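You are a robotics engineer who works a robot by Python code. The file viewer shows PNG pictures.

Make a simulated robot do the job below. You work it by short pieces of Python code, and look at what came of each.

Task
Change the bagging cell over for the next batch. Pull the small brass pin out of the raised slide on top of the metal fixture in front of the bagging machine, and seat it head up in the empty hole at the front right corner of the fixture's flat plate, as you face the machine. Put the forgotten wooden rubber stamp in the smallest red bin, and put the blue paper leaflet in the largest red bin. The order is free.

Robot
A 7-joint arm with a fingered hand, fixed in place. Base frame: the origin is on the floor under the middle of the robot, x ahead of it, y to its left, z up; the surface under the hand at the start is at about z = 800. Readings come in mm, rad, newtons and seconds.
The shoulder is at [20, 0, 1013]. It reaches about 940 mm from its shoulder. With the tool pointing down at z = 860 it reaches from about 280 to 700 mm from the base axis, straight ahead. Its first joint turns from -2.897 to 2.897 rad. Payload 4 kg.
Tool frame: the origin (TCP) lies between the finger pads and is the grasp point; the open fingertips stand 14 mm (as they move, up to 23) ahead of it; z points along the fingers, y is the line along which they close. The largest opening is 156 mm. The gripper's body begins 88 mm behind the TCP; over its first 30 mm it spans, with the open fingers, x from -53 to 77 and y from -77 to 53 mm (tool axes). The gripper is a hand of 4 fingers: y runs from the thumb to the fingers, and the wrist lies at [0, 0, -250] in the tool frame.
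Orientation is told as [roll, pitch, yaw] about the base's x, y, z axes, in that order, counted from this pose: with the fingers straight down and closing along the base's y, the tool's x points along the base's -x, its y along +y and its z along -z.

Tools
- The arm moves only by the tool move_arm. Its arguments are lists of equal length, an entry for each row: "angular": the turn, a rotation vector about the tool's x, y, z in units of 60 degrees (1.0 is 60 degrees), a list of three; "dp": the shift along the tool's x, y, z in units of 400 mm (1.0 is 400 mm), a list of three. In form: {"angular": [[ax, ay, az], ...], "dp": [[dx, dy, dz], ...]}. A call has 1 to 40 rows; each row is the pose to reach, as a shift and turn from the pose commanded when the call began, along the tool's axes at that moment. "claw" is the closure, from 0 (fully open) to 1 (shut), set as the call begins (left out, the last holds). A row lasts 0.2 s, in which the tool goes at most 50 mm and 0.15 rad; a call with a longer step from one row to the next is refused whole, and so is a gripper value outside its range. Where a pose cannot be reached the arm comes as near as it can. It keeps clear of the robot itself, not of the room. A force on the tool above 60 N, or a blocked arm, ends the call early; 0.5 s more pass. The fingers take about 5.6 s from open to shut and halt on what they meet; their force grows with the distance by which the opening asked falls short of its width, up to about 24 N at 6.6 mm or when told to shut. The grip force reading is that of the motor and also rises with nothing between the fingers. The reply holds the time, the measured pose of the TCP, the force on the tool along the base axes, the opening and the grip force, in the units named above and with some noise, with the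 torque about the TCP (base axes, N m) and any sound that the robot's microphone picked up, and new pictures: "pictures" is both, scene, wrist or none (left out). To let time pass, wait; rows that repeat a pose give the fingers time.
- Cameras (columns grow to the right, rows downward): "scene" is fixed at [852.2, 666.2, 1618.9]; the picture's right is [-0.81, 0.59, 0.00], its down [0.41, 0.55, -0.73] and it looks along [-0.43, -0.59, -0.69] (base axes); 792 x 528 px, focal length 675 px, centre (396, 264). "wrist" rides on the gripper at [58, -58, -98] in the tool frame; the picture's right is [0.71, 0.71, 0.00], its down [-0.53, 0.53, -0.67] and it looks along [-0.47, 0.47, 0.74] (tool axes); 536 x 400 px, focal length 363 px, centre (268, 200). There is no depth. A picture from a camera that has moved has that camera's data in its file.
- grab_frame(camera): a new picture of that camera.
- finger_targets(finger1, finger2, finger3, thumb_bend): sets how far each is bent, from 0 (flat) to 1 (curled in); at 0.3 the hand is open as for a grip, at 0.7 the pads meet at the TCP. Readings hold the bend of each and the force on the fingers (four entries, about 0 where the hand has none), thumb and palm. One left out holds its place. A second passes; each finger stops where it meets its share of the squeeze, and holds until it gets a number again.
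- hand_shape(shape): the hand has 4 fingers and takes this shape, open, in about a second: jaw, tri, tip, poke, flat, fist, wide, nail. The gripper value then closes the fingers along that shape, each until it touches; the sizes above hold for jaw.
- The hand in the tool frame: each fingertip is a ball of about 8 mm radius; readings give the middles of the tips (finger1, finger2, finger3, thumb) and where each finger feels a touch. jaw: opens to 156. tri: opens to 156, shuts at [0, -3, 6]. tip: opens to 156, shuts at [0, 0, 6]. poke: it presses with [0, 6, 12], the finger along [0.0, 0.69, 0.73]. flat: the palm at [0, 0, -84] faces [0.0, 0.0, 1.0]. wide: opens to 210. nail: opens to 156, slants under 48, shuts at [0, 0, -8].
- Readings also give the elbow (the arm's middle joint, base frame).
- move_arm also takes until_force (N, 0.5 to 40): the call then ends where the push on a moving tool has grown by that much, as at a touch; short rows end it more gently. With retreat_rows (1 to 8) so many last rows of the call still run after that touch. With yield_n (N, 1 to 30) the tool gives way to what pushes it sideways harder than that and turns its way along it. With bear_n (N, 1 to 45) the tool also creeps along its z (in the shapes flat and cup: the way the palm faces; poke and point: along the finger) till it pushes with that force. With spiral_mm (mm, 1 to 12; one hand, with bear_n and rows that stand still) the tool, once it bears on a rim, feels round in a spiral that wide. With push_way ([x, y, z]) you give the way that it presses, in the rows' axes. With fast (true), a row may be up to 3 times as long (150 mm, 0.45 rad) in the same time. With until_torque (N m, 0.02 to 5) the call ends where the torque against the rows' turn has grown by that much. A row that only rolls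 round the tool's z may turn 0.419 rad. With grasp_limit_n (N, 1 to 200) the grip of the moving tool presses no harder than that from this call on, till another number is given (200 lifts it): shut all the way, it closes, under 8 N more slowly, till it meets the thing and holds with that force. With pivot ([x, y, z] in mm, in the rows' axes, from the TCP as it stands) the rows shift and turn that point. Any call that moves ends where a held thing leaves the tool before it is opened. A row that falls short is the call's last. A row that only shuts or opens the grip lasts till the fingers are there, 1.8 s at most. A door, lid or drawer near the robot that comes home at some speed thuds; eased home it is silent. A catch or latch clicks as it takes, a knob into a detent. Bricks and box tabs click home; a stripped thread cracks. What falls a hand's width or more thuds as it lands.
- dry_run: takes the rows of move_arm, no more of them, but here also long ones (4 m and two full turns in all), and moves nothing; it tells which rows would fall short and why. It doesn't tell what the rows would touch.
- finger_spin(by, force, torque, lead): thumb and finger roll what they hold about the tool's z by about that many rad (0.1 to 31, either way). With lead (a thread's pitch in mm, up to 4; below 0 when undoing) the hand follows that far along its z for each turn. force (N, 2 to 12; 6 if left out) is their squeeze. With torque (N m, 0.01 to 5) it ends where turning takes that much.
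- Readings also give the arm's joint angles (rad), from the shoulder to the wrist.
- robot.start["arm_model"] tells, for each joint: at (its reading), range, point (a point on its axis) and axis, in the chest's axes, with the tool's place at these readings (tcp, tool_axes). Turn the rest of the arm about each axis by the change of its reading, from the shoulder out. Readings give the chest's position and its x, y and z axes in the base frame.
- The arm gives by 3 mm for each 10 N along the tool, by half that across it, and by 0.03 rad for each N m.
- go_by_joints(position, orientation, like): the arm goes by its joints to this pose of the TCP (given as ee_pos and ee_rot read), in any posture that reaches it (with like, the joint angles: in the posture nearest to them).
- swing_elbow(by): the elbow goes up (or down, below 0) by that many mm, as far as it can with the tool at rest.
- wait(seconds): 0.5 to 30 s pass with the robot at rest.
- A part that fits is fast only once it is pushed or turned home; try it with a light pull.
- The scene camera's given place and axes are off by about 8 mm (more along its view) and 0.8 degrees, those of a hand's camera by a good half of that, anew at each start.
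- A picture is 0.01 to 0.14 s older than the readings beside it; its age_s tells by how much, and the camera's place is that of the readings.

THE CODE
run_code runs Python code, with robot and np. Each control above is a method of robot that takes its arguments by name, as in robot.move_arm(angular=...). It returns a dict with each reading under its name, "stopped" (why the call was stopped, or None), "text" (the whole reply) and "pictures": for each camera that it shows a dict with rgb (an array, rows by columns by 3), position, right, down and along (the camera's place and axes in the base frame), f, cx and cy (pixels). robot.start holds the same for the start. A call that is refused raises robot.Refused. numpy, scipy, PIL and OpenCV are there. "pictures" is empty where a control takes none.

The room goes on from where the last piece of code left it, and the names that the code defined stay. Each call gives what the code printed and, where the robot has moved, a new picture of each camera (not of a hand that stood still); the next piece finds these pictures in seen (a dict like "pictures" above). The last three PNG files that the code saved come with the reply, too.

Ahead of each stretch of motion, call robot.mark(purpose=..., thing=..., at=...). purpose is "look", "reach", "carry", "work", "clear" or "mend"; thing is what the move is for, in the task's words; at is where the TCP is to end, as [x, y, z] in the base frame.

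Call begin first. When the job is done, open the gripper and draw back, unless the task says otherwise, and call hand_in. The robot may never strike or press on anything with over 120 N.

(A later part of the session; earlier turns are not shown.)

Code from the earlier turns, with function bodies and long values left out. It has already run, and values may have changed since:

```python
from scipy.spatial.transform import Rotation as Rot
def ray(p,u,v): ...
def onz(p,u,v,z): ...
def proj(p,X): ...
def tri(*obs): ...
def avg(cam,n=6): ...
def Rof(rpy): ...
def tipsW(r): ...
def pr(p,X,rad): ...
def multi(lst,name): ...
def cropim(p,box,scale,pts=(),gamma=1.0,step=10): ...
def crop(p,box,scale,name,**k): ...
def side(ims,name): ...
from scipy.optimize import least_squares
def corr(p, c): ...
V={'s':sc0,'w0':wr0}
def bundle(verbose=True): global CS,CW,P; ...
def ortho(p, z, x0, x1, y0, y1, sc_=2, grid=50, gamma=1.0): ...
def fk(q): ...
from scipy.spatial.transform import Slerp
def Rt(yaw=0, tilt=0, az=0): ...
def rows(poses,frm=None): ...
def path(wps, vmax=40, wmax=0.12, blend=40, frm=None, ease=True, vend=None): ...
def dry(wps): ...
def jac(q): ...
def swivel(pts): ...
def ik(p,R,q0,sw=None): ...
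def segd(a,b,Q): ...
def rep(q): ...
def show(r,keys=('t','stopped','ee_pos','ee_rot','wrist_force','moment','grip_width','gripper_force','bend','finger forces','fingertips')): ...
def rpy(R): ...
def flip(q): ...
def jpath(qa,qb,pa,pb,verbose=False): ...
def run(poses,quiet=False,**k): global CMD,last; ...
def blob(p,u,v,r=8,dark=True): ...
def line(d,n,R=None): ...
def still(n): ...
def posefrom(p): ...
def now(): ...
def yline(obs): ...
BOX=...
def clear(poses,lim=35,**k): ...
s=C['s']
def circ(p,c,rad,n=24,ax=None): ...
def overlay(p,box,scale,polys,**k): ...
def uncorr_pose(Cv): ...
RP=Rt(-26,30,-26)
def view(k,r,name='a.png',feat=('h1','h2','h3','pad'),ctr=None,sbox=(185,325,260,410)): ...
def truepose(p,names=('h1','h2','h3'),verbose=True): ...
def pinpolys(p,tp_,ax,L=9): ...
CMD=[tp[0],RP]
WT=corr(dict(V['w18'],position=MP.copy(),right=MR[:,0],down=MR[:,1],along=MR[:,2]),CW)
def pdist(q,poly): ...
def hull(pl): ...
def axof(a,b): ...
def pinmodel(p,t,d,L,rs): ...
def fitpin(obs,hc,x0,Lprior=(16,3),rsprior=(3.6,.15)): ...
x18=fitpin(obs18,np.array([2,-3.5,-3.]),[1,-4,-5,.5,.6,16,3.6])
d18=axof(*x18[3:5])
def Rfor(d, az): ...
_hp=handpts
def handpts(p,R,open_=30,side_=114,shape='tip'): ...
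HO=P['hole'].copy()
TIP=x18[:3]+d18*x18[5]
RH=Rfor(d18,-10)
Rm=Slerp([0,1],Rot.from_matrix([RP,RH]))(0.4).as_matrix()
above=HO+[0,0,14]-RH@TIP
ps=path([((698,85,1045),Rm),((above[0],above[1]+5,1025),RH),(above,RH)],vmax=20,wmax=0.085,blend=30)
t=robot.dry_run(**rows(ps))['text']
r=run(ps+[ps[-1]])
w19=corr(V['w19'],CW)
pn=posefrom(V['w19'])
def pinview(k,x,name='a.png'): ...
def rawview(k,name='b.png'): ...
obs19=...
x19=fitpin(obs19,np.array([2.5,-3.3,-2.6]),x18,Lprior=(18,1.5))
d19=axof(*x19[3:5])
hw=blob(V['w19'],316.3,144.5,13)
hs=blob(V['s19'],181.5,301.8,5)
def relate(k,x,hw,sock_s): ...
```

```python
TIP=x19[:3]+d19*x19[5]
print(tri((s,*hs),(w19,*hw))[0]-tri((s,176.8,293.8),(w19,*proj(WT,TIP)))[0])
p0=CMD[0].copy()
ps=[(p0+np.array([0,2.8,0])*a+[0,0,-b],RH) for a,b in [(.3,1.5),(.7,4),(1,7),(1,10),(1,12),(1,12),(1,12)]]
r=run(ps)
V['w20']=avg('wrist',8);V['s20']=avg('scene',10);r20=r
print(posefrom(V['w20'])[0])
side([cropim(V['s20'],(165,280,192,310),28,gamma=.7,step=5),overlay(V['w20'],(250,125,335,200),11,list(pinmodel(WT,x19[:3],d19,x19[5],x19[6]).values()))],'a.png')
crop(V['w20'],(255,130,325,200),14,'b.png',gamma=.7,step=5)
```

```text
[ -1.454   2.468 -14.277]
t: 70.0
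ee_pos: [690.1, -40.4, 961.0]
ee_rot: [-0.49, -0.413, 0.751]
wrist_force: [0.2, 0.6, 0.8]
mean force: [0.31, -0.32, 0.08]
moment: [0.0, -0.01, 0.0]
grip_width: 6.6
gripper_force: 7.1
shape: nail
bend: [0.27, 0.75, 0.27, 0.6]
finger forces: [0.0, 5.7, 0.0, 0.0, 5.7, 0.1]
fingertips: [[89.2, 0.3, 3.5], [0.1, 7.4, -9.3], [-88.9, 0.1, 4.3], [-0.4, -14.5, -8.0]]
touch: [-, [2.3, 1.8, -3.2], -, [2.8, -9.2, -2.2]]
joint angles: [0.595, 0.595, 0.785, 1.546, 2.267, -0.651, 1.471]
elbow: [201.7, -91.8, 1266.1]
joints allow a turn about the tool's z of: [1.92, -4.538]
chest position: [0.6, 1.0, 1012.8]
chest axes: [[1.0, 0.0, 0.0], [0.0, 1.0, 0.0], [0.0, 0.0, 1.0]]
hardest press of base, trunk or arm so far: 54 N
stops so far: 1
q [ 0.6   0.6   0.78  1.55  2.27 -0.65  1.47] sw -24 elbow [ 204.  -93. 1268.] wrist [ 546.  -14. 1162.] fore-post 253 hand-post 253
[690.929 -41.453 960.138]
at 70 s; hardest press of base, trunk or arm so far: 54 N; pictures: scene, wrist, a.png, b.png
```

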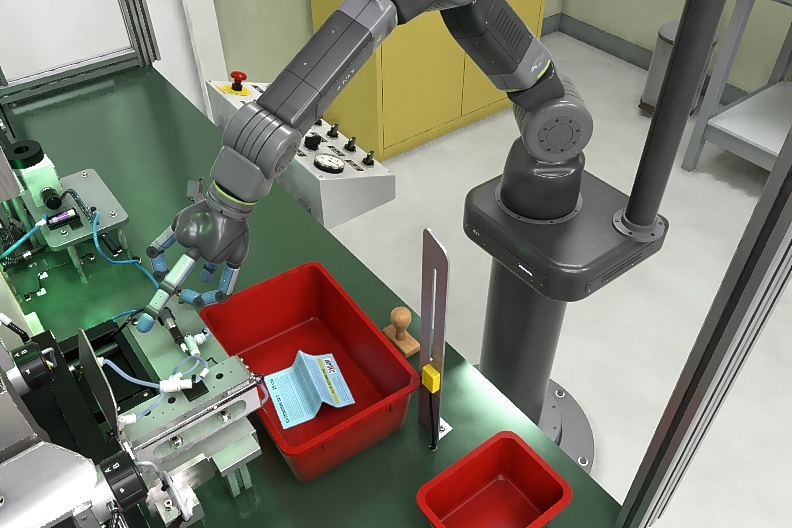

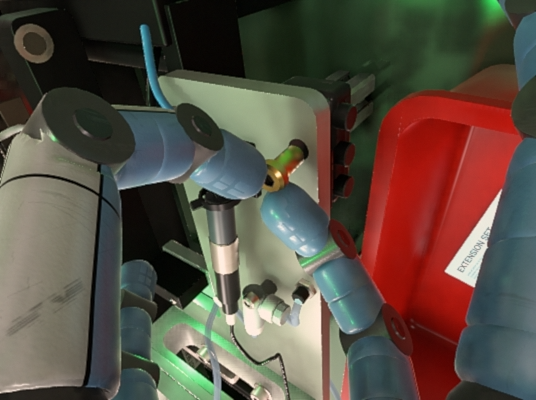

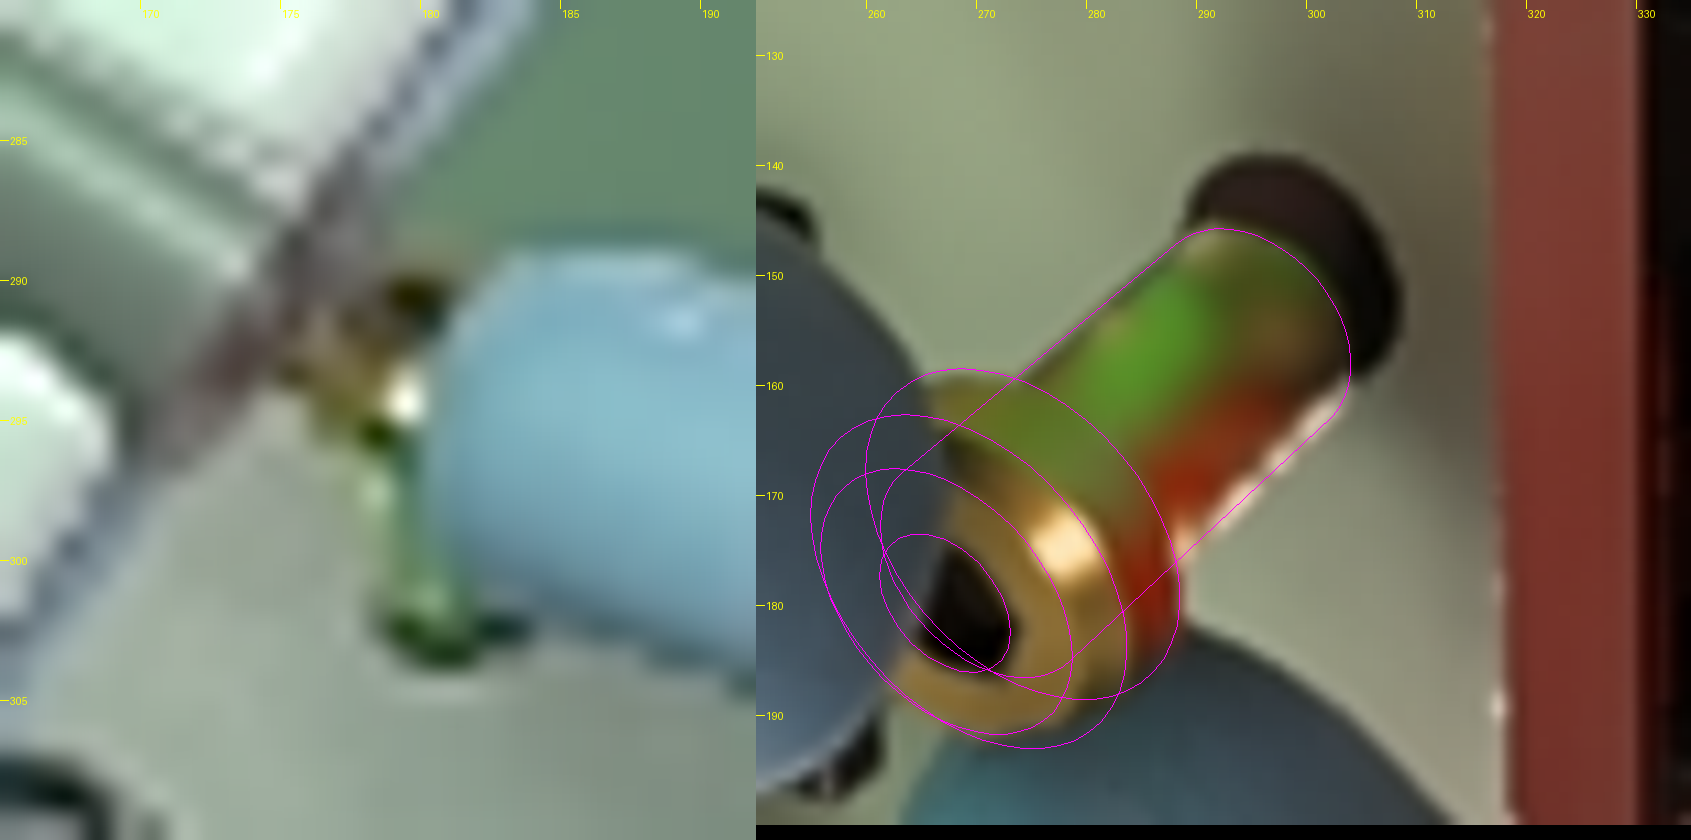

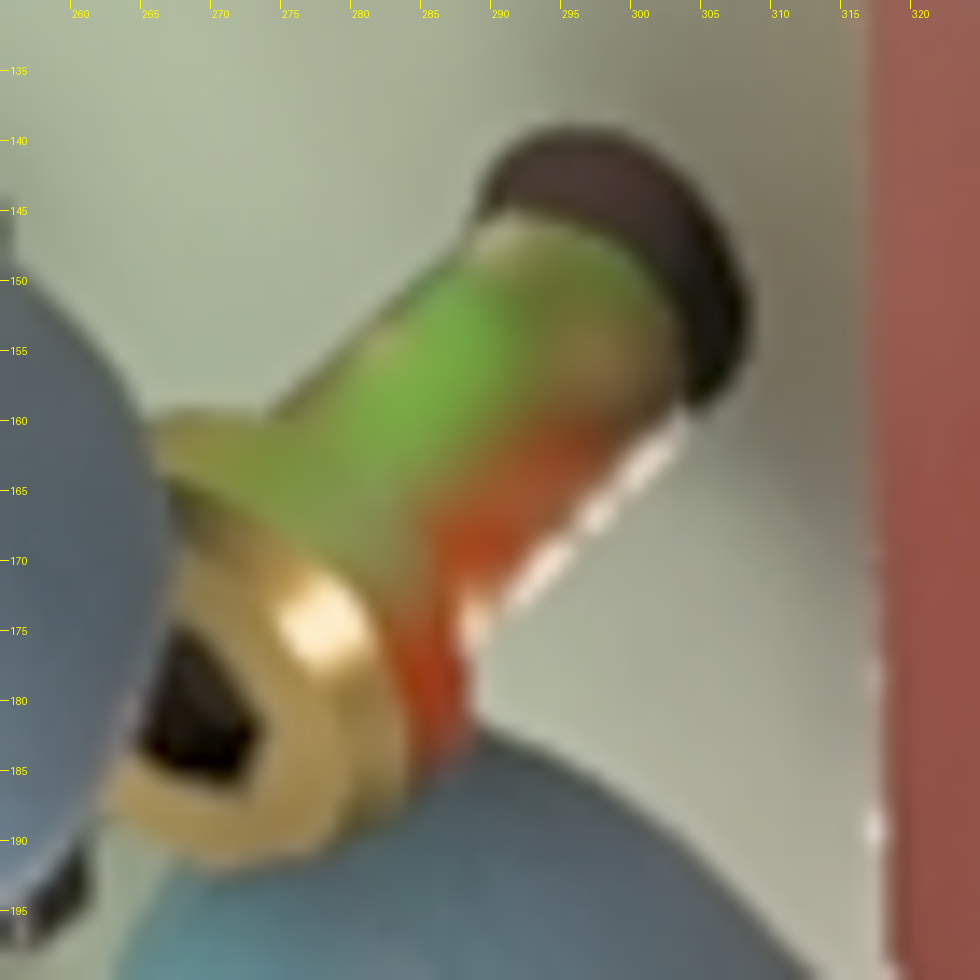

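```python
w20=corr(V['w20'],CW);pn=posefrom(V['w20'])
def holefit(w_,arc):
    o=least_squares(lambda x:np.r_[[pdist(np.array(q),circ(w_,[x[0],x[1],HO[2]],x[2],48)) for q in arc],(x[2]-4.25)/.3],[*onz(w_,*np.mean(arc,0)+[-2,2],HO[2])[:2],4.25],diff_step=1e-5)
    print('hole fit',o.x,o.cost);return proj(w_,[o.x[0],o.x[1],HO[2]])
hw=holefit(w20,[(289,145.5),(290.3,142),(293,139.7),(297,139),(301.5,140.5),(305.5,144.7),(308.3,150),(308.4,154.5),(306.5,158),(304.3,159.5)]);print(hw,proj(WT,TIP))
relate('20',x19,hw,(179.3,290.8))
for tv in ((180.9,300.6),(181,301.2)):print(tri((s,*hs),(w20,*hw))[0]-tri((s,*tv),(w20,*proj(WT,TIP)))[0])
```

```text
hole fit [690.002 -46.535   4.237] 0.05725487225891291
[298.631 149.649] [294.906 155.408]
hole [689.325 -46.225 943.942] [0.8, 0.8] socket [687.994 -45.523 964.984] [0.9, 0.9] socket by model [688.698 -46.042 965.37 ]
stereo: hole-tip [ 0.92  -0.423 -3.662] hole-top [  1.331  -0.702 -21.042]
model: hole-tip [ 0.216  0.095 -4.048] plane [ 0.892 -0.215 -3.883]
[-0.194 -0.814 -2.867]
[-0.51  -1.257 -2.258]
at 70 s; hardest press of base, trunk or arm so far: 54 N; pictures: none, as the robot has not moved
```

```python
p0=CMD[0].copy();OFF=pn[0]-CMD[0]
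ps=[(p0+np.array([0.3,-0.5,0])*min(1,(i+1)/2)+[0,0,-b],RH) for i,b in enumerate([.5,1.2,2,2.8,3.6,4.4,5.2,6,7,8])]
r=run(ps,until_force=1.5)
V['w21']=avg('wrist',6);V['s21']=avg('scene',8);r21=r
print(posefrom(V['w21'])[0])
side([cropim(V['s21'],(165,280,195,312),26,gamma=.7,step=5),overlay(V['w21'],(245,125,325,200),11,list(pinmodel(WT,x19[:3],d19,x19[5],x19[6]).values()))],'a.png')
```

```text
t: 72.3
ee_pos: [692.3, -41.2, 952.6]
ee_rot: [-0.489, -0.414, 0.748]
wrist_force: [0.0, 0.3, -0.1]
moment: [-0.01, 0.03, 0.03]
grip_width: 6.5
gripper_force: 7.5
shape: nail
bend: [0.27, 0.75, 0.27, 0.6]
finger forces: [0.0, 5.8, 0.0, 0.0, 6.0, 0.0]
fingertips: [[89.2, 0.3, 3.5], [-0.3, 7.2, -8.0], [-88.9, 0.1, 4.3], [0.0, -14.1, -8.4]]
touch: [-, [1.9, 1.6, -2.6], -, [3.2, -10.0, -2.3]]
joint angles: [0.588, 0.604, 0.773, 1.55, 2.255, -0.637, 1.485]
elbow: [208.0, -94.0, 1266.6]
joints allow a turn about the tool's z of: [1.92, -4.538]
chest position: [0.6, 1.0, 1012.8]
chest axes: [[1.0, 0.0, 0.0], [0.0, 1.0, 0.0], [0.0, 0.0, 1.0]]
hardest press of base, trunk or arm so far: 54 N
stops so far: 1
q [ 0.59  0.6   0.77  1.55  2.26 -0.64  1.48] sw -24 elbow [ 207.  -93. 1266.] wrist [ 547.  -15. 1155.] fore-post 254 hand-post 254
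[690.763 -40.966 953.199]
at 72 s; hardest press of base, trunk or arm so far: 54 N; pictures: scene, wrist, a.png
```

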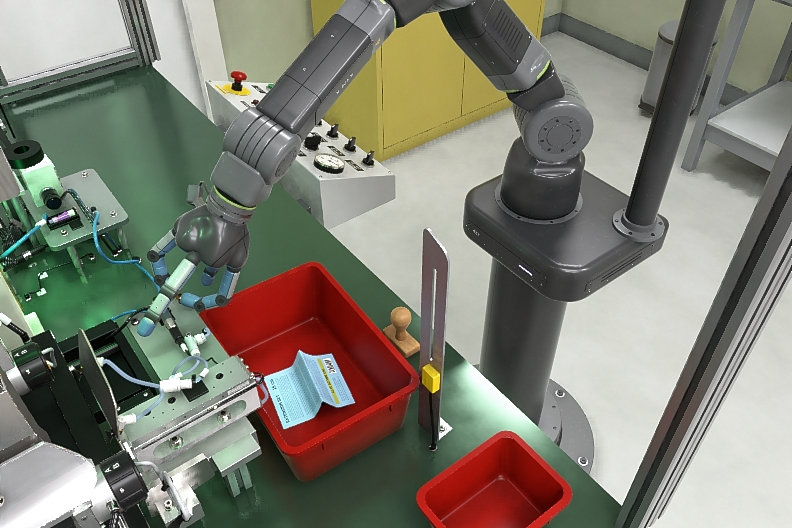

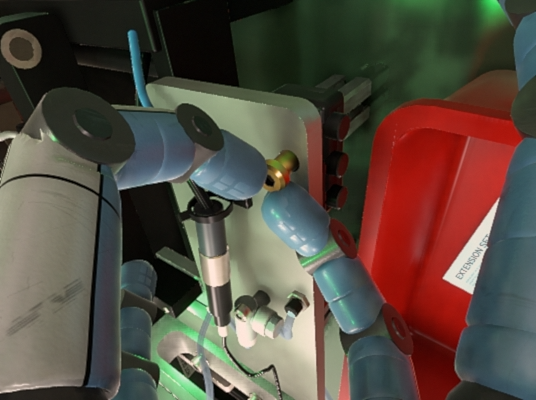

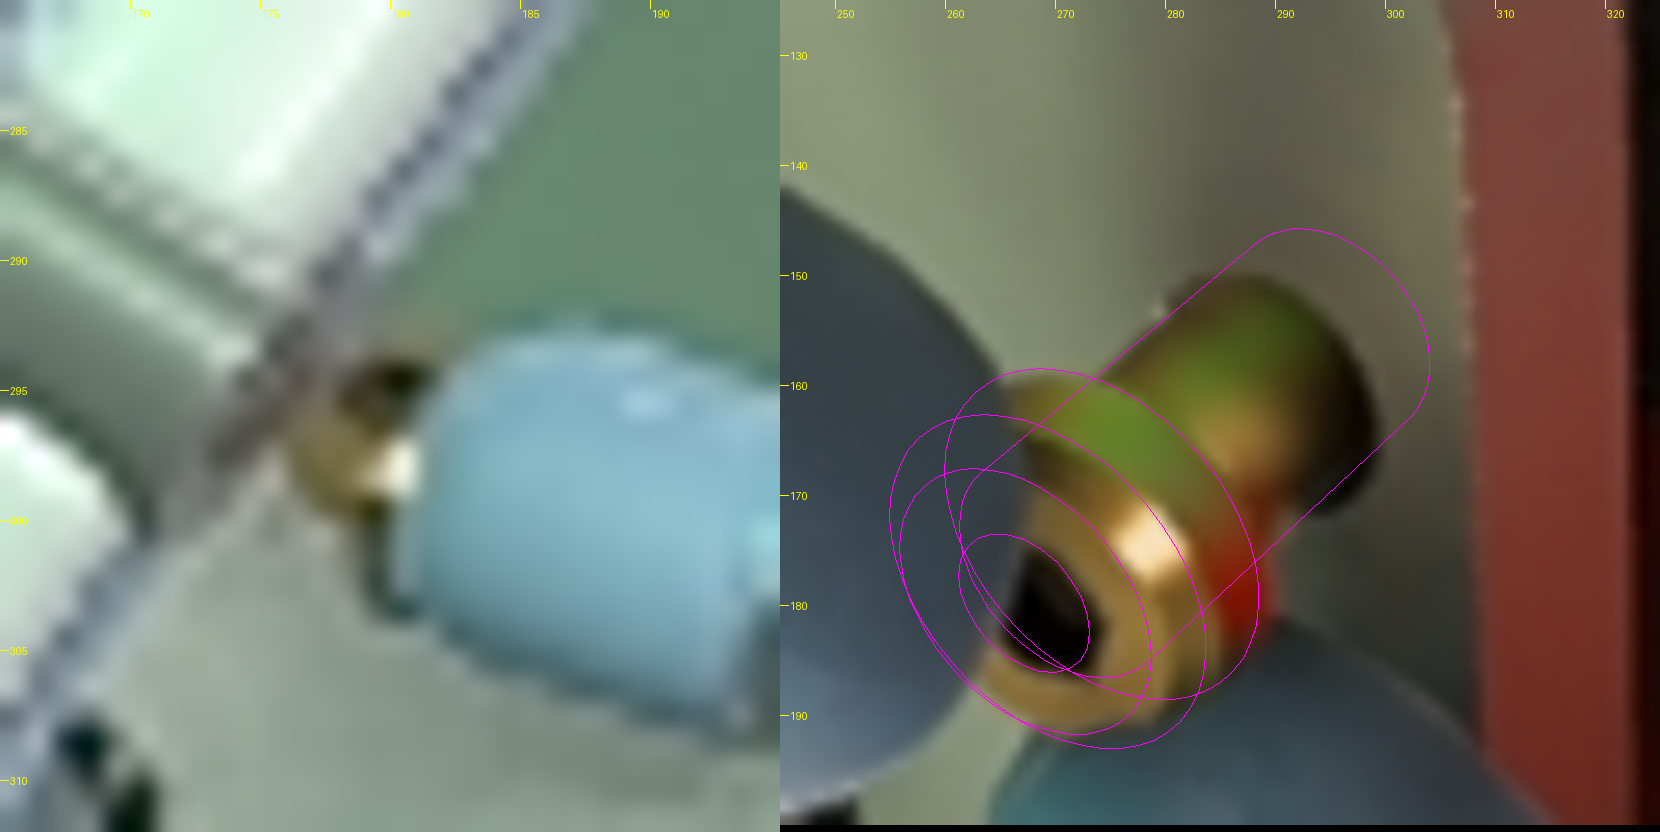

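```python
r=run(line((0,0,-10),10),until_force=2.0)
V['w22']=avg('wrist',6);V['s22']=avg('scene',8);r22=r
pn=posefrom(V['w22']);print(pn[0])
for t in r.get('touch') or []:
    if t:print('touch',pn[0]+pn[1]@t)
side([cropim(V['s22'],(125,270,235,345),8,gamma=.7),overlay(V['w22'],(245,125,325,200),10,list(pinmodel(WT,x19[:3],d19,x19[5],x19[6]).values())[3:4])],'a.png')
```

```text
** CMD resynced
t: 73.8
ee_pos: [691.0, -40.7, 950.4]
ee_rot: [-0.489, -0.414, 0.748]
wrist_force: [-0.8, 0.3, 1.0]
moment: [-0.01, 0.05, 0.02]
grip_width: 6.6
gripper_force: 7.3
shape: nail
bend: [0.27, 0.75, 0.27, 0.6]
finger forces: [0.0, 6.8, 0.0, 0.1, 6.2, 0.0]
fingertips: [[89.2, 0.3, 3.5], [-0.3, 7.2, -8.0], [-88.9, 0.1, 4.3], [0.0, -14.1, -8.4]]
touch: [-, [2.0, 3.3, -3.5], -, [3.0, -9.2, -1.4]]
joint angles: [0.586, 0.606, 0.77, 1.553, 2.251, -0.632, 1.489]
elbow: [208.0, -94.0, 1266.6]
joints allow a turn about the tool's z of: [1.92, -4.538]
chest position: [0.6, 1.0, 1012.8]
chest axes: [[1.0, 0.0, 0.0], [0.0, 1.0, 0.0], [0.0, 0.0, 1.0]]
hardest press of base, trunk or arm so far: 54 N
stops so far: 1
stopped in row 5: the force on the tool changed by as much as was asked; the commanded pose now lies on the row's line, as far along as the tool got
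q [ 0.59  0.61  0.77  1.55  2.25 -0.63  1.49] sw -24 elbow [ 207.  -93. 1265.] wrist [ 547.  -15. 1153.] fore-post 254 hand-post 254
[690.706 -42.095 950.197]
touch [685.807 -40.43  950.797]
touch [692.146 -50.949 954.086]
at 74 s; hardest press of base, trunk or arm so far: 54 N; pictures: scene, wrist, a.png
```

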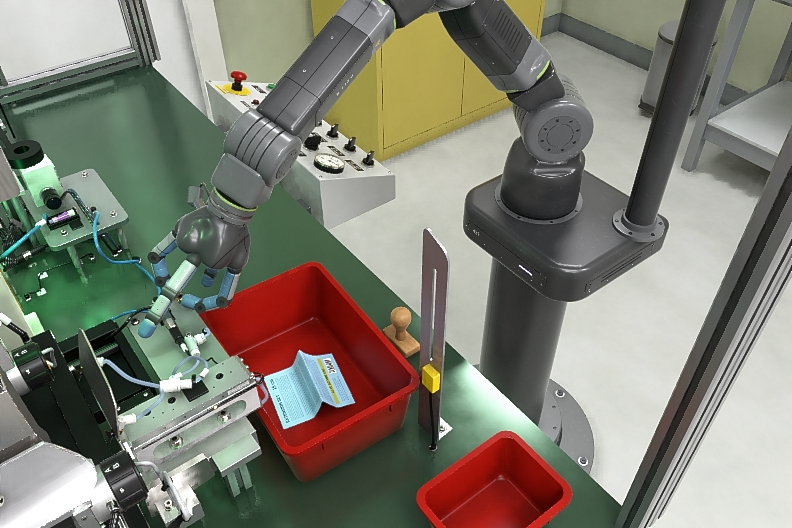

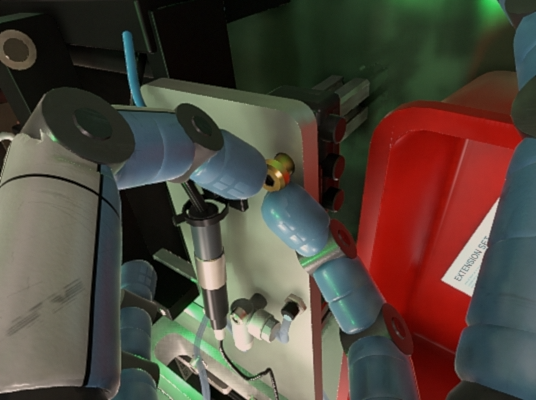

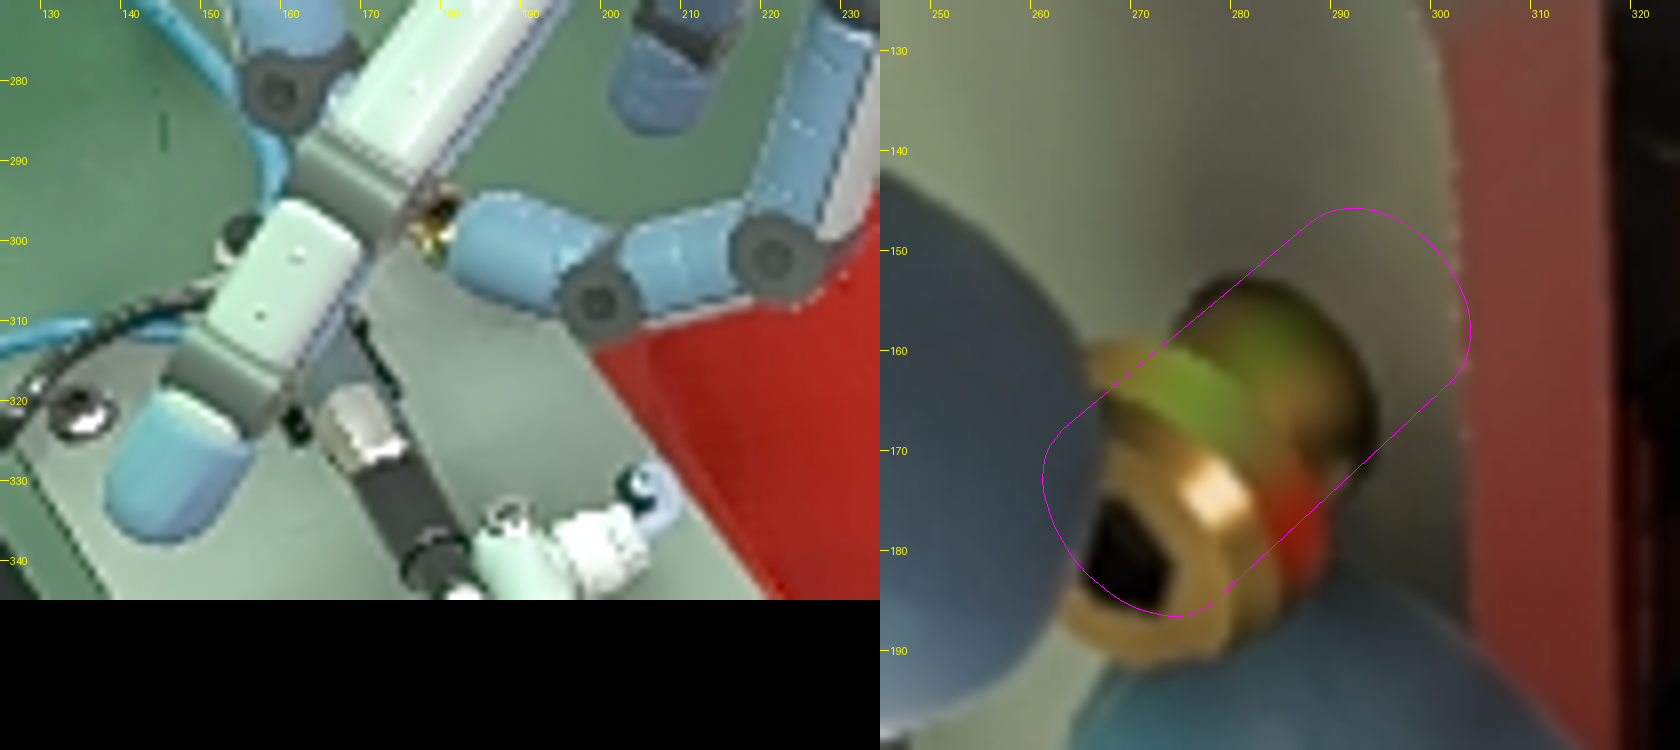

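```python
robot.mark(purpose='clear',thing='small brass pin',at=[691,-42,956])
CMD=[pn[0],RH];p0=CMD[0].copy()
r=run([(p0+[0,0,b],RH) for b in (0.5,1.5,2.8,4,5,5.5,5.5)],claw=0.87)
V['w23']=avg('wrist',6);V['s23']=avg('scene',8);r23=r
pn=posefrom(V['w23']);print(pn[0])
side([cropim(V['s23'],(150,270,220,330),12,gamma=.7),cropim(V['w23'],(245,125,325,200),11,gamma=.7,step=5)],'a.png')
```

```text
t: 76.6
ee_pos: [693.3, -42.0, 956.8]
ee_rot: [-0.488, -0.413, 0.751]
wrist_force: [0.4, -0.4, -0.7]
moment: [0.0, 0.02, 0.0]
grip_width: 19.0
gripper_force: 0.0
shape: nail
bend: [0.0, 0.7, 0.04, 0.59]
finger forces: [0.0, 0.1, 0.0, 0.0, 0.0, 0.0]
fingertips: [[115.5, 0.0, -11.5], [-1.6, 19.3, -7.4], [-113.7, -0.6, -9.5], [0.1, -18.1, -7.1]]
joint angles: [0.592, 0.602, 0.778, 1.545, 2.262, -0.644, 1.477]
elbow: [206.2, -92.9, 1267.2]
joints allow a turn about the tool's z of: [1.92, -4.538]
chest position: [0.6, 1.0, 1012.8]
chest axes: [[1.0, 0.0, 0.0], [0.0, 1.0, 0.0], [0.0, 0.0, 1.0]]
hardest press of base, trunk or arm so far: 54 N
stops so far: 1
q [ 0.59  0.6   0.78  1.54  2.26 -0.64  1.48] sw -24 elbow [ 206.  -93. 1266.] wrist [ 547.  -16. 1158.] fore-post 255 hand-post 255
[690.75  -41.707 955.425]
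at 77 s; hardest press of base, trunk or arm so far: 54 N; pictures: scene, wrist, a.png
```

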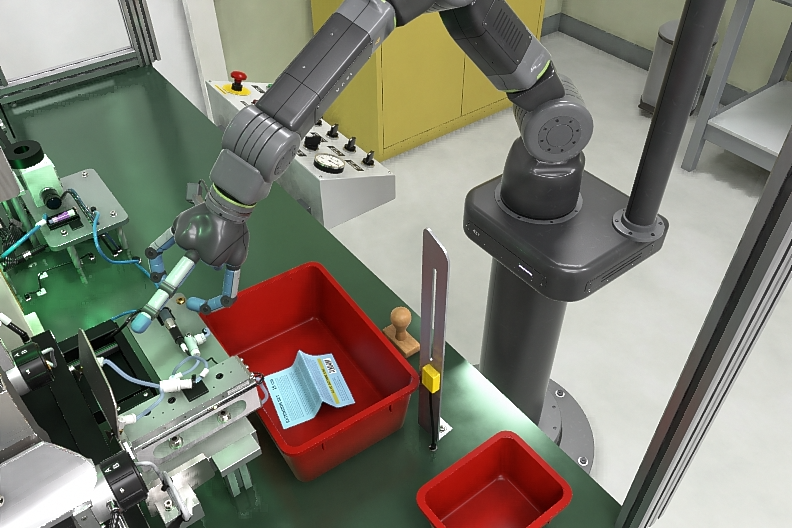

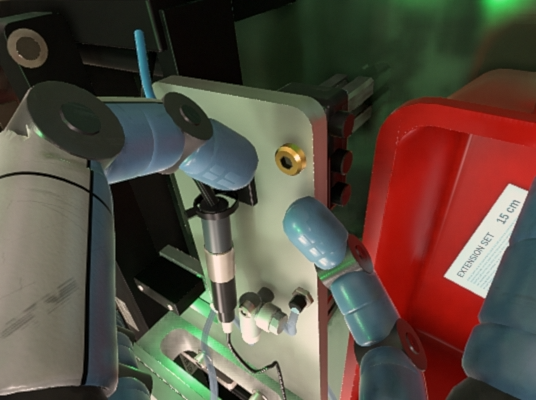

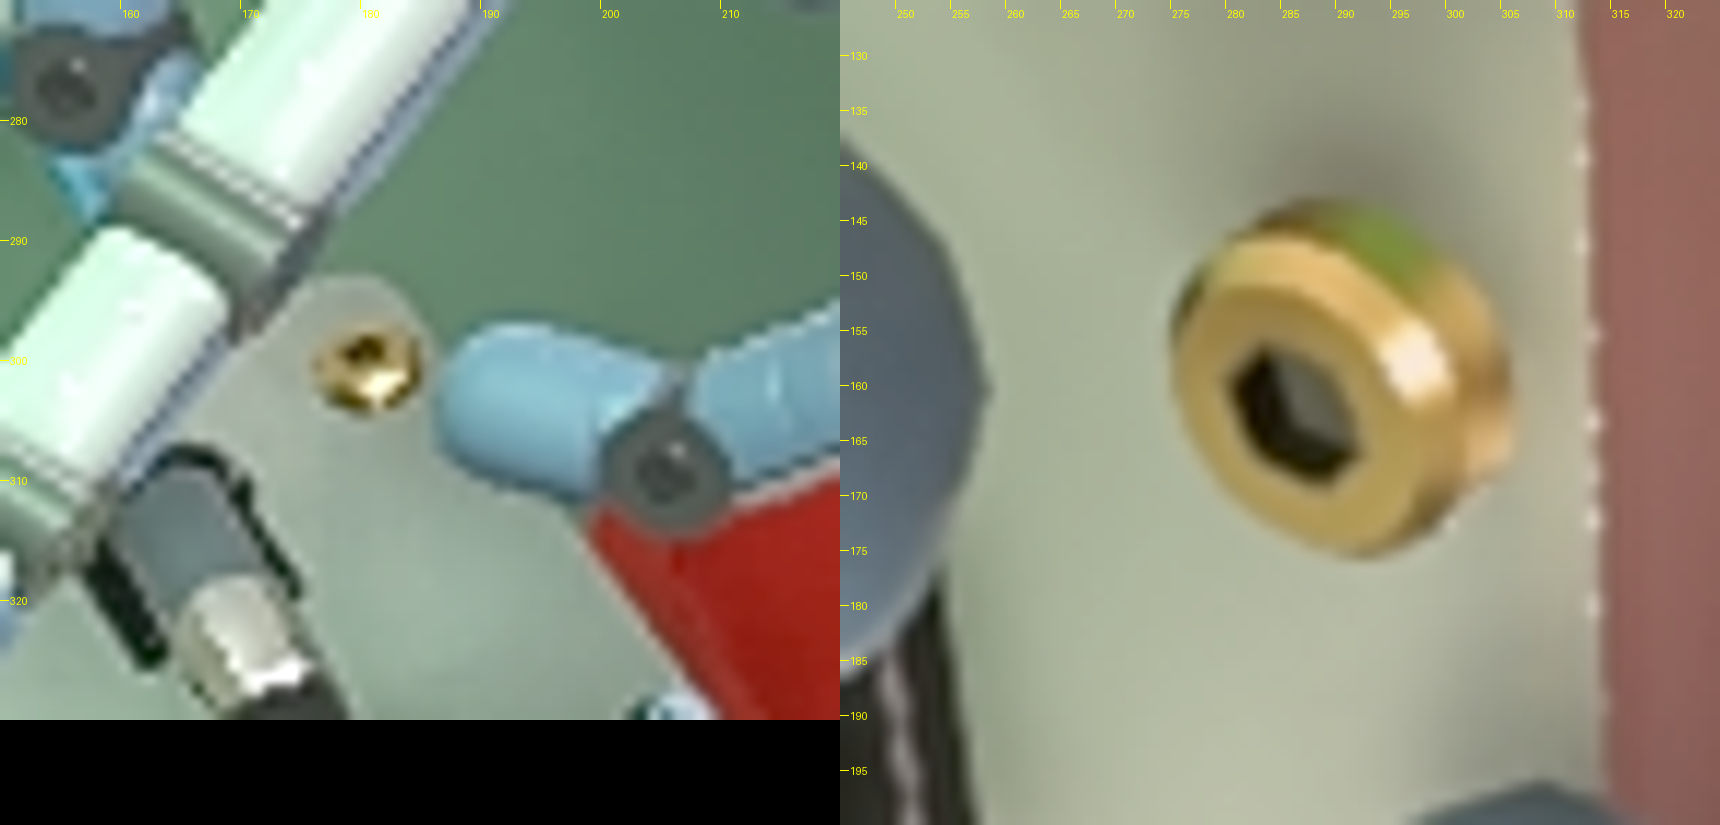

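```python
w23=corr(V['w23'],CW);print('pin top',tri((s,180.3,299.3),(w23,286.3,162.8)),'hole',HO)
BOX.update({'sF':((429,341,800),(439,463,868)),'sB':((580,341,800),(591,463,868)),'sR':((429,340,800),(591,351,868)),'sL':((429,452,800),(591,463,868)),'yellow':((487,245,905),(510,280,960))})
KN=P['knob'];RS=Rt(35,20,0);GS=KN-RS@[0,0,1];BS=np.array([510,402,KN[2]+3])-RS@[0,0,1]
CMD=[pn[0],RH]
mid=np.array([590,5,1035.]);Rmid=Slerp([0,1],Rot.from_matrix([RH,RS]))(0.5).as_matrix()
ps1=path([(CMD[0]+[-12,0,45],RH),(mid,Rmid)],vmax=25,blend=25);clear(ps1,open_=20,shape='nail')
preS=GS-55*RS[:,2]
ps2=path([((400,95,1005),RS),(preS,RS)],vmax=24,blend=50,frm=(mid,Rmid));clear(ps2[:8],open_=156,shape='jaw');clear(ps2[8:],open_=100,shape='jaw');clear([(GS,RS)],open_=56,shape='jaw')
ps3=path([(GS+[-8,0,95],RS),((380,230,965),RS),((395,402,965),RS),(BS+[0,0,95],RS)],vmax=32,blend=60,frm=(GS,RS));clear(ps3,open_=32,shape='jaw',lim=50);clear([(BS,RS)],open_=52,shape='jaw',lim=50)
for sw in (-20,-35,-50):
    for p in (GS,(380,230,965),BS):print(rep(ik(np.array(p,float),RS,np.array(r['joint angles']),sw)[0]))
print(robot.dry_run(**rows(ps1[::2]+ps2[::2]+[(GS,RS)]+ps3[::2]+[(BS,RS)]))['text'])
```

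```text
pin top (array([689.184, -46.191, 948.473]), [0.0, 0.0]) hole [688.621 -45.933 944.107]
8 rows [(('th', 'sensor'), (6, 0)), (('f2', 'plate'), (11, 0)), (('f2', 'sensor'), (17, 0)), (('th', 'plate'), (27, 0)), (('f3', 'tube'), (32, 0))]
8 rows []
7 rows [(('f3', 'rimF'), (24, 6)), (('th', 'rimF'), (35, 6))]
1 rows [(('f3', 'rimF'), (17, 0)), (('th', 'rimF'), (26, 0))]
18 rows [(('f3', 'rimF'), (27, 0)), (('cam', 'post'), (31, 17)), (('th', 'rimF'), (33, 0))]
1 rows [(('f2', 'sL'), (4, 0)), (('th', 'sR'), (11, 0)), (('f1', 'sF'), (15, 0)), (('f1', 'sR'), (15, 0)), (('f3', 'sL'), (20, 0)), (('cam', 'yellow'), (26, 0)), (('f2', 'sF'), (27, 0)), (('cam', 'post'), (31, 0)), (('f3', 'sB'), (33, 0)), (('th', 'sB'), (40, 0))]
q [ 1.08  0.34  1.47  2.34  2.26 -0.6   2.  ] sw -20 elbow [ 106.  -81. 1319.] wrist [ 334.   99. 1095.] fore-post 203 hand-post 150
q [ 0.96  0.32  1.82  2.12  2.44 -0.97  2.16] sw -20 elbow [ 103.  -56. 1325.] wrist [ 294.  230. 1200.] fore-post 197 hand-post 107
q [-0.43  0.74  0.53  1.4   2.39 -0.95  2.17] sw -20 elbow [ 233.  119. 1231.] wrist [ 424.  402. 1098.] fore-post 123 hand-post 133
q [ 1.1   0.59  1.57  2.34  1.99 -0.79  2.19] sw -35 elbow [ 135. -144. 1284.] wrist [ 334.   99. 1095.] fore-post 203 hand-post 150
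q [ 0.83  0.55  1.8   2.12  2.21 -1.13  2.33] sw -35 elbow [ 156.  -96. 1295.] wrist [ 294.  230. 1200.] fore-post 197 hand-post 107
q [-0.24  0.85  0.85  1.4   2.12 -1.07  2.29] sw -35 elbow [ 267.   90. 1208.] wrist [ 424.  402. 1098.] fore-post 110 hand-post 133
q [ 1.09  0.84  1.64  2.34  1.8  -1.01  2.28] sw -50 elbow [ 165. -196. 1233.] wrist [ 334.   99. 1095.] fore-post 203 hand-post 150
q [ 0.74  0.78  1.84  2.12  2.02 -1.31  2.45] sw -50 elbow [ 209. -122. 1252.] wrist [ 294.  230. 1200.] fore-post 197 hand-post 107
q [-0.12  1.    1.12  1.4   1.88 -1.22  2.36] sw -50 elbow [ 297.   67. 1175.] wrist [ 424.  402. 1098.] fore-post 97 hand-post 133
every row is in reach
fingertips at the last pose, as now bent (base frame): [[418.0, 337.0, 843.0], [499.0, 420.0, 868.0], [594.0, 468.0, 905.0], [518.0, 389.0, 875.0]]
at 77 s; hardest press of base, trunk or arm so far: 54 N; pictures: scene, wrist
```

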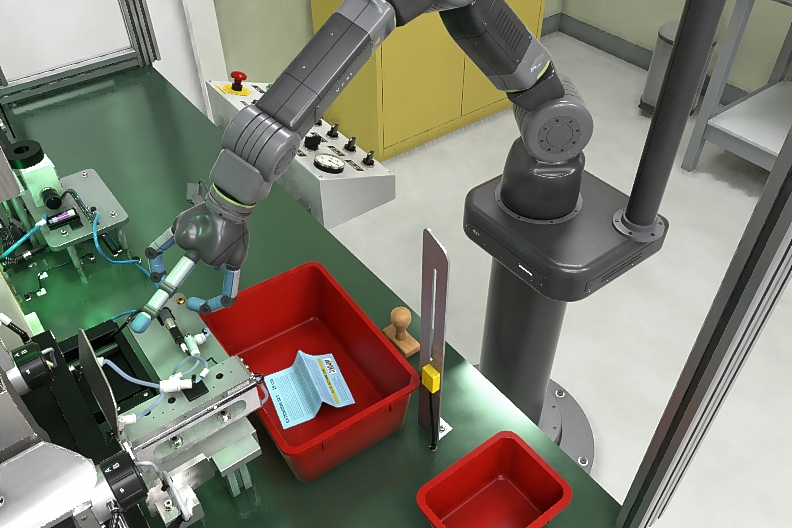

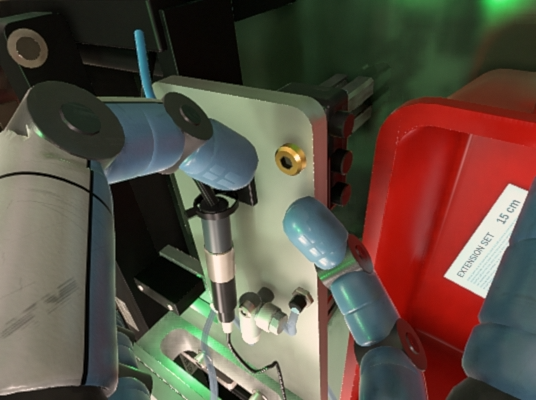

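```python
robot.mark(purpose='clear',thing='small brass pin',at=mid.tolist())
r=run(ps1,quiet=True);print(r['stopped'],r['ee_pos'],r['ee_rot'],rpy(Rmid))
assert not r['stopped']
robot.mark(purpose='reach',thing='wooden rubber stamp',at=GS.round(0).tolist())
r=robot.hand_shape(shape='jaw');print(r['stopped'],r['fingertips'])
CMD=[(now()[0]+np.array(r['ee_pos']))/2,Rmid]
ps2=path([((400,95,1005),RS),(preS,RS)],vmax=23,blend=50)
r=run(ps2,claw=0.62)
V['w24']=avg('wrist',4);V['s24']=avg('scene',4);r24=r
w24=corr(V['w24'],CW);print(now()[0],CMD[0])
side([cropim(w24,(180,20,380,220),4,[pr(w24,KN,15.7),proj(w24,P['stc1']),proj(w24,P['stc2'])]),cropim(V['s24'],(160,280,240,390),7)],'a.png')
```

```text
None [590.9, 4.1, 1035.1] [-0.348, -0.353, 0.693] [-0.3454633033980672, -0.35277796178262055, 0.690987343910578]
None [[86.7, -0.1, 6.4], [0.5, 82.8, 6.4], [-86.1, 0.3, 6.1], [0.1, -83.5, 6.4]]
t: 83.3
ee_pos: [399.2, 99.0, 914.3]
ee_rot: [-0.203, -0.278, 0.641]
wrist_force: [0.0, 0.0, -0.1]
moment: [-0.02, -0.02, 0.02]
grip_width: 58.6
gripper_force: 0.0
shape: jaw
bend: [0.55, 0.55, 0.55, 0.55]
finger forces: [0.0, 0.0, 0.1, 0.0, 0.0, 0.0]
fingertips: [[37.9, -0.2, 6.2], [0.2, 36.4, 5.5], [-37.5, 0.3, 7.3], [0.0, -37.5, 5.8]]
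joint angles: [1.518, 0.347, 1.967, 2.34, 2.426, -0.737, 1.869]
elbow: [60.2, -96.1, 1323.8]
joints allow a turn about the tool's z of: [1.396, -5.236]
chest position: [0.6, 1.0, 1012.8]
chest axes: [[1.0, 0.0, 0.0], [0.0, 1.0, 0.0], [0.0, 0.0, 1.0]]
hardest press of base, trunk or arm so far: 54 N
stops so far: 1
q [ 1.52  0.35  1.97  2.34  2.43 -0.74  1.87] sw -20 elbow [  59.  -95. 1324.] wrist [ 315.  100. 1149.] fore-post 217 hand-post 159
[398.287  98.533 912.766] [400.377  98.639 911.79 ]
at 83 s; hardest press of base, trunk or arm so far: 54 N; pictures: scene, wrist, a.png
```

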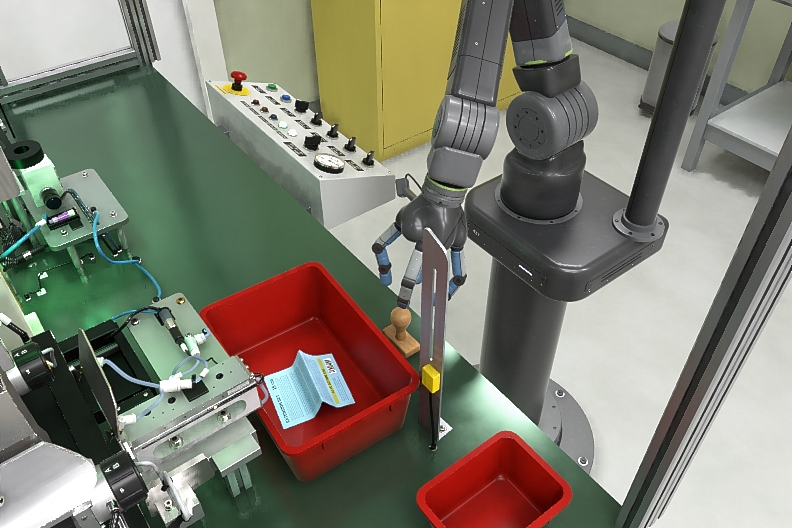

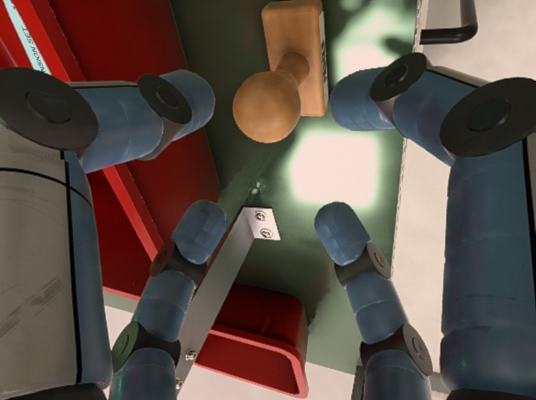

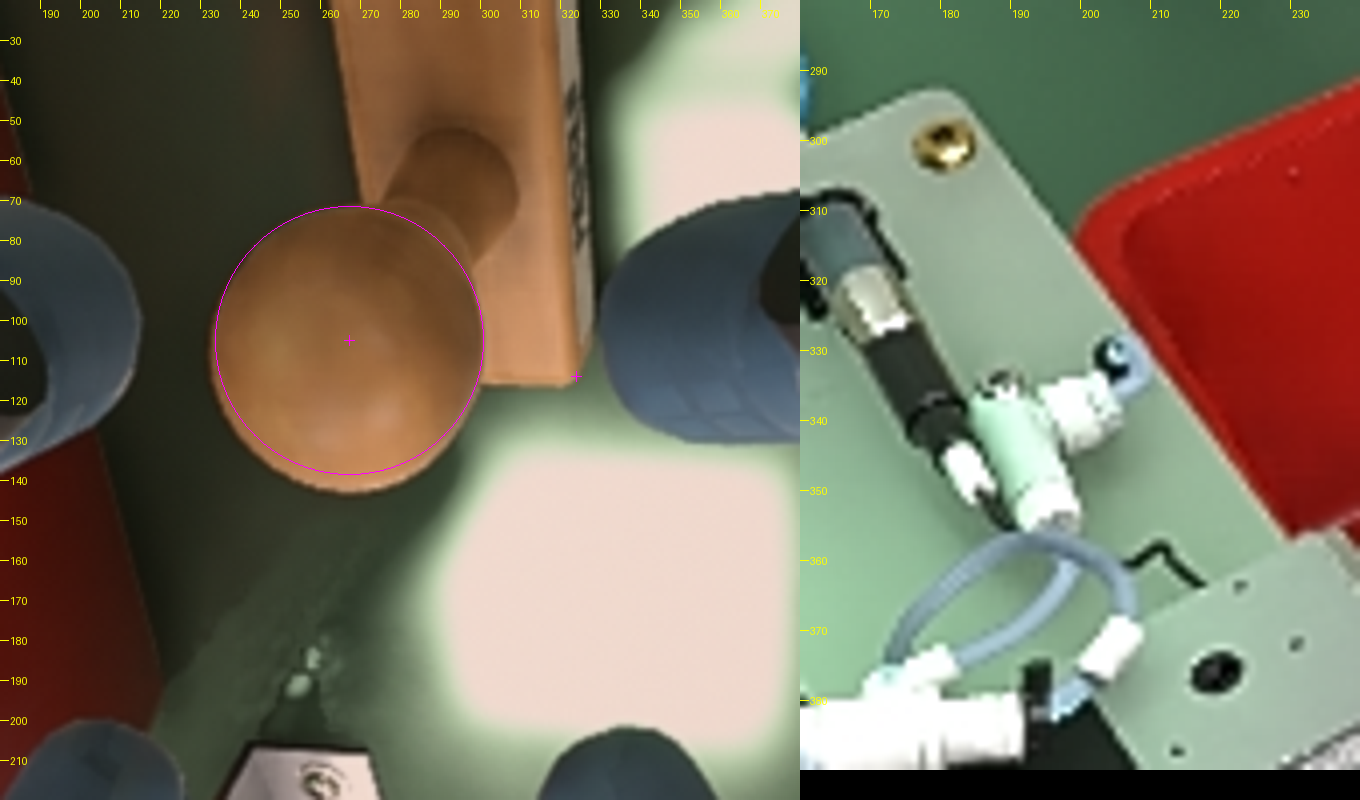

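```python
CMD=[now()[0],RS];GS=KN+[0.3,0.8,0]-RS@[0,0,1.5]
r=run(path([(GS,RS)],vmax=12),claw=0.68,quiet=True);print(r['stopped'],r['ee_pos'],r['finger forces'],r['wrist_force'])
assert not r['stopped']
r=run(still(6),claw=1.0,grasp_limit_n=14)
print(now()[0],GS)
```

```text
None [421.6, 101.3, 862.3] [0.0, 0.0, 0.0, 0.0, 0.1, 0.0] [0.5, -0.7, 0.1]
t: 88.1
ee_pos: [421.5, 101.5, 862.3]
ee_rot: [-0.203, -0.28, 0.641]
wrist_force: [-0.4, 0.2, -0.8]
mean force: [-0.1, 0.11, -0.07]
moment: [0.01, 0.0, -0.03]
grip_width: 25.5
gripper_force: 13.3
shape: jaw
bend: [0.64, 0.64, 0.65, 0.64]
finger forces: [11.6, 11.5, 10.0, 0.1, 9.7, 0.0]
fingertips: [[21.2, -0.1, 6.8], [0.0, 20.2, 6.0], [-18.7, -0.2, 5.8], [-0.4, -18.8, 4.7]]
touch: [[16.1, 0.8, 5.0], [0.7, 15.1, 5.0], [-13.9, 0.0, 3.2], [-0.2, -13.4, 1.7]]
joint angles: [1.005, 0.265, 1.391, 2.328, 2.381, -0.557, 1.909]
elbow: [100.4, -58.8, 1324.5]
joints allow a turn about the tool's z of: [1.396, -5.236]
chest position: [0.6, 1.0, 1012.8]
chest axes: [[1.0, 0.0, 0.0], [0.0, 1.0, 0.0], [0.0, 0.0, 1.0]]
hardest press of base, trunk or arm so far: 54 N
stops so far: 1
q [ 1.    0.26  1.39  2.33  2.38 -0.56  1.91] sw -15 elbow [ 100.  -58. 1326.] wrist [ 337.  102. 1097.] fore-post 198 hand-post 146
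[420.599  99.59  861.93 ] [419.317  99.439 860.576]
at 88 s; hardest press of base, trunk or arm so far: 54 N; pictures: scene, wrist
```

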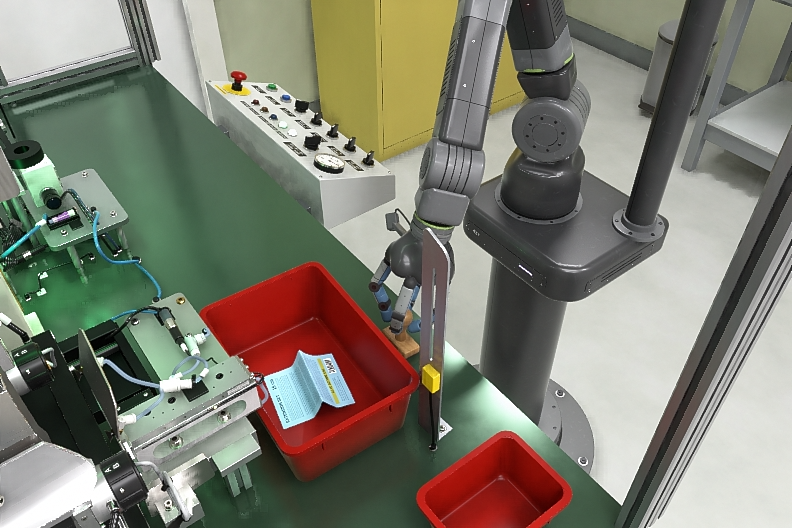

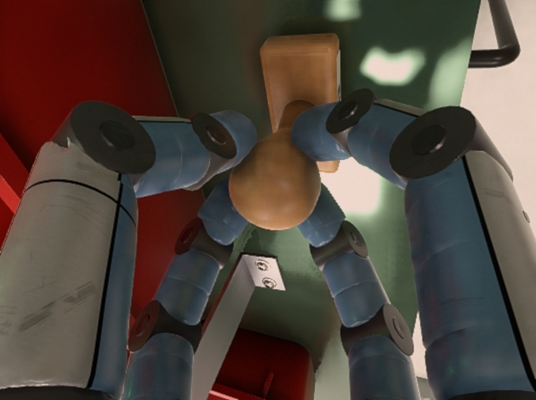

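```python
CMD=[now()[0],RS];G0=CMD[0].copy();REL=G0-(KN+[0.3,0.8,0])
BS=np.array([497,402,KN[2]+3])+REL
ps3=path([(G0+[-6,0,90],RS),((385,230,962),RS),((398,404,962),RS),(BS+[0,0,88],RS)],vmax=30,blend=60);clear(ps3+[(BS,RS)],open_=28,shape='jaw',lim=50)
t=robot.dry_run(**rows(ps3+[(BS,RS)]))['text'];print(t);assert t.startswith('every')
robot.mark(purpose='carry',thing='wooden rubber stamp',at=BS.round(0).tolist())
r=run(ps3)
V['w25']=avg('wrist',3);V['s25']=avg('scene',3);r25=r;print(now()[0],CMD[0])
w25=corr(V['w25'],CW)
side([ortho(w25,867,400,620,300,500,3),ortho(w25,802,400,620,300,500,3)],'a.png')
```

```text
20 rows [(('f1', 'sF'), (12, 19)), (('f2', 'sL'), (13, 19)), (('th', 'sR'), (20, 19)), (('f1', 'sR'), (21, 19)), (('f2', 'sF'), (22, 19)), (('f3', 'rimF'), (26, 0)), (('f3', 'sL'), (26, 19)), (('th', 'rimF'), (33, 0)), (('cam', 'yellow'), (33, 19)), (('cam', 'post'), (37, 19))]
every row is in reach
fingertips at the last pose, as now bent (base frame): [[484.0, 392.0, 853.0], [490.0, 421.0, 855.0], [515.0, 415.0, 864.0], [510.0, 389.0, 864.0]]
t: 92.5
ee_pos: [497.1, 404.1, 953.7]
ee_rot: [-0.202, -0.285, 0.641]
wrist_force: [0.7, -0.1, -0.4]
moment: [-0.03, 0.02, -0.02]
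grip_width: 25.7
gripper_force: 14.0
shape: jaw
bend: [0.64, 0.64, 0.65, 0.64]
finger forces: [14.1, 13.6, 10.2, 0.0, 10.1, 0.1]
fingertips: [[21.2, -0.1, 6.8], [1.8, 19.8, 5.5], [-18.2, -0.5, 5.4], [0.7, -18.5, 4.8]]
touch: [[16.2, 0.9, 4.6], [1.4, 14.8, 5.2], [-13.9, 1.4, 2.6], [-0.1, -14.5, 1.8]]
joint angles: [-0.187, 0.782, 1.011, 1.332, 2.15, -1.251, 2.229]
elbow: [252.7, 75.9, 1231.3]
joints allow a turn about the tool's z of: [0.873, -5.236]
chest position: [0.6, 1.0, 1012.8]
chest axes: [[1.0, 0.0, 0.0], [0.0, 1.0, 0.0], [0.0, 0.0, 1.0]]
hardest press of base, trunk or arm so far: 54 N
stops so far: 1
q [-0.19  0.78  1.01  1.33  2.15 -1.25  2.23] sw -39 elbow [ 253.   76. 1230.] wrist [ 412.  404. 1188.] fore-post 129 hand-post 136
[497.158 402.836 952.74 ] [497.769 402.151 952.93 ]
at 92 s; hardest press of base, trunk or arm so far: 54 N; pictures: scene, wrist, a.png
```

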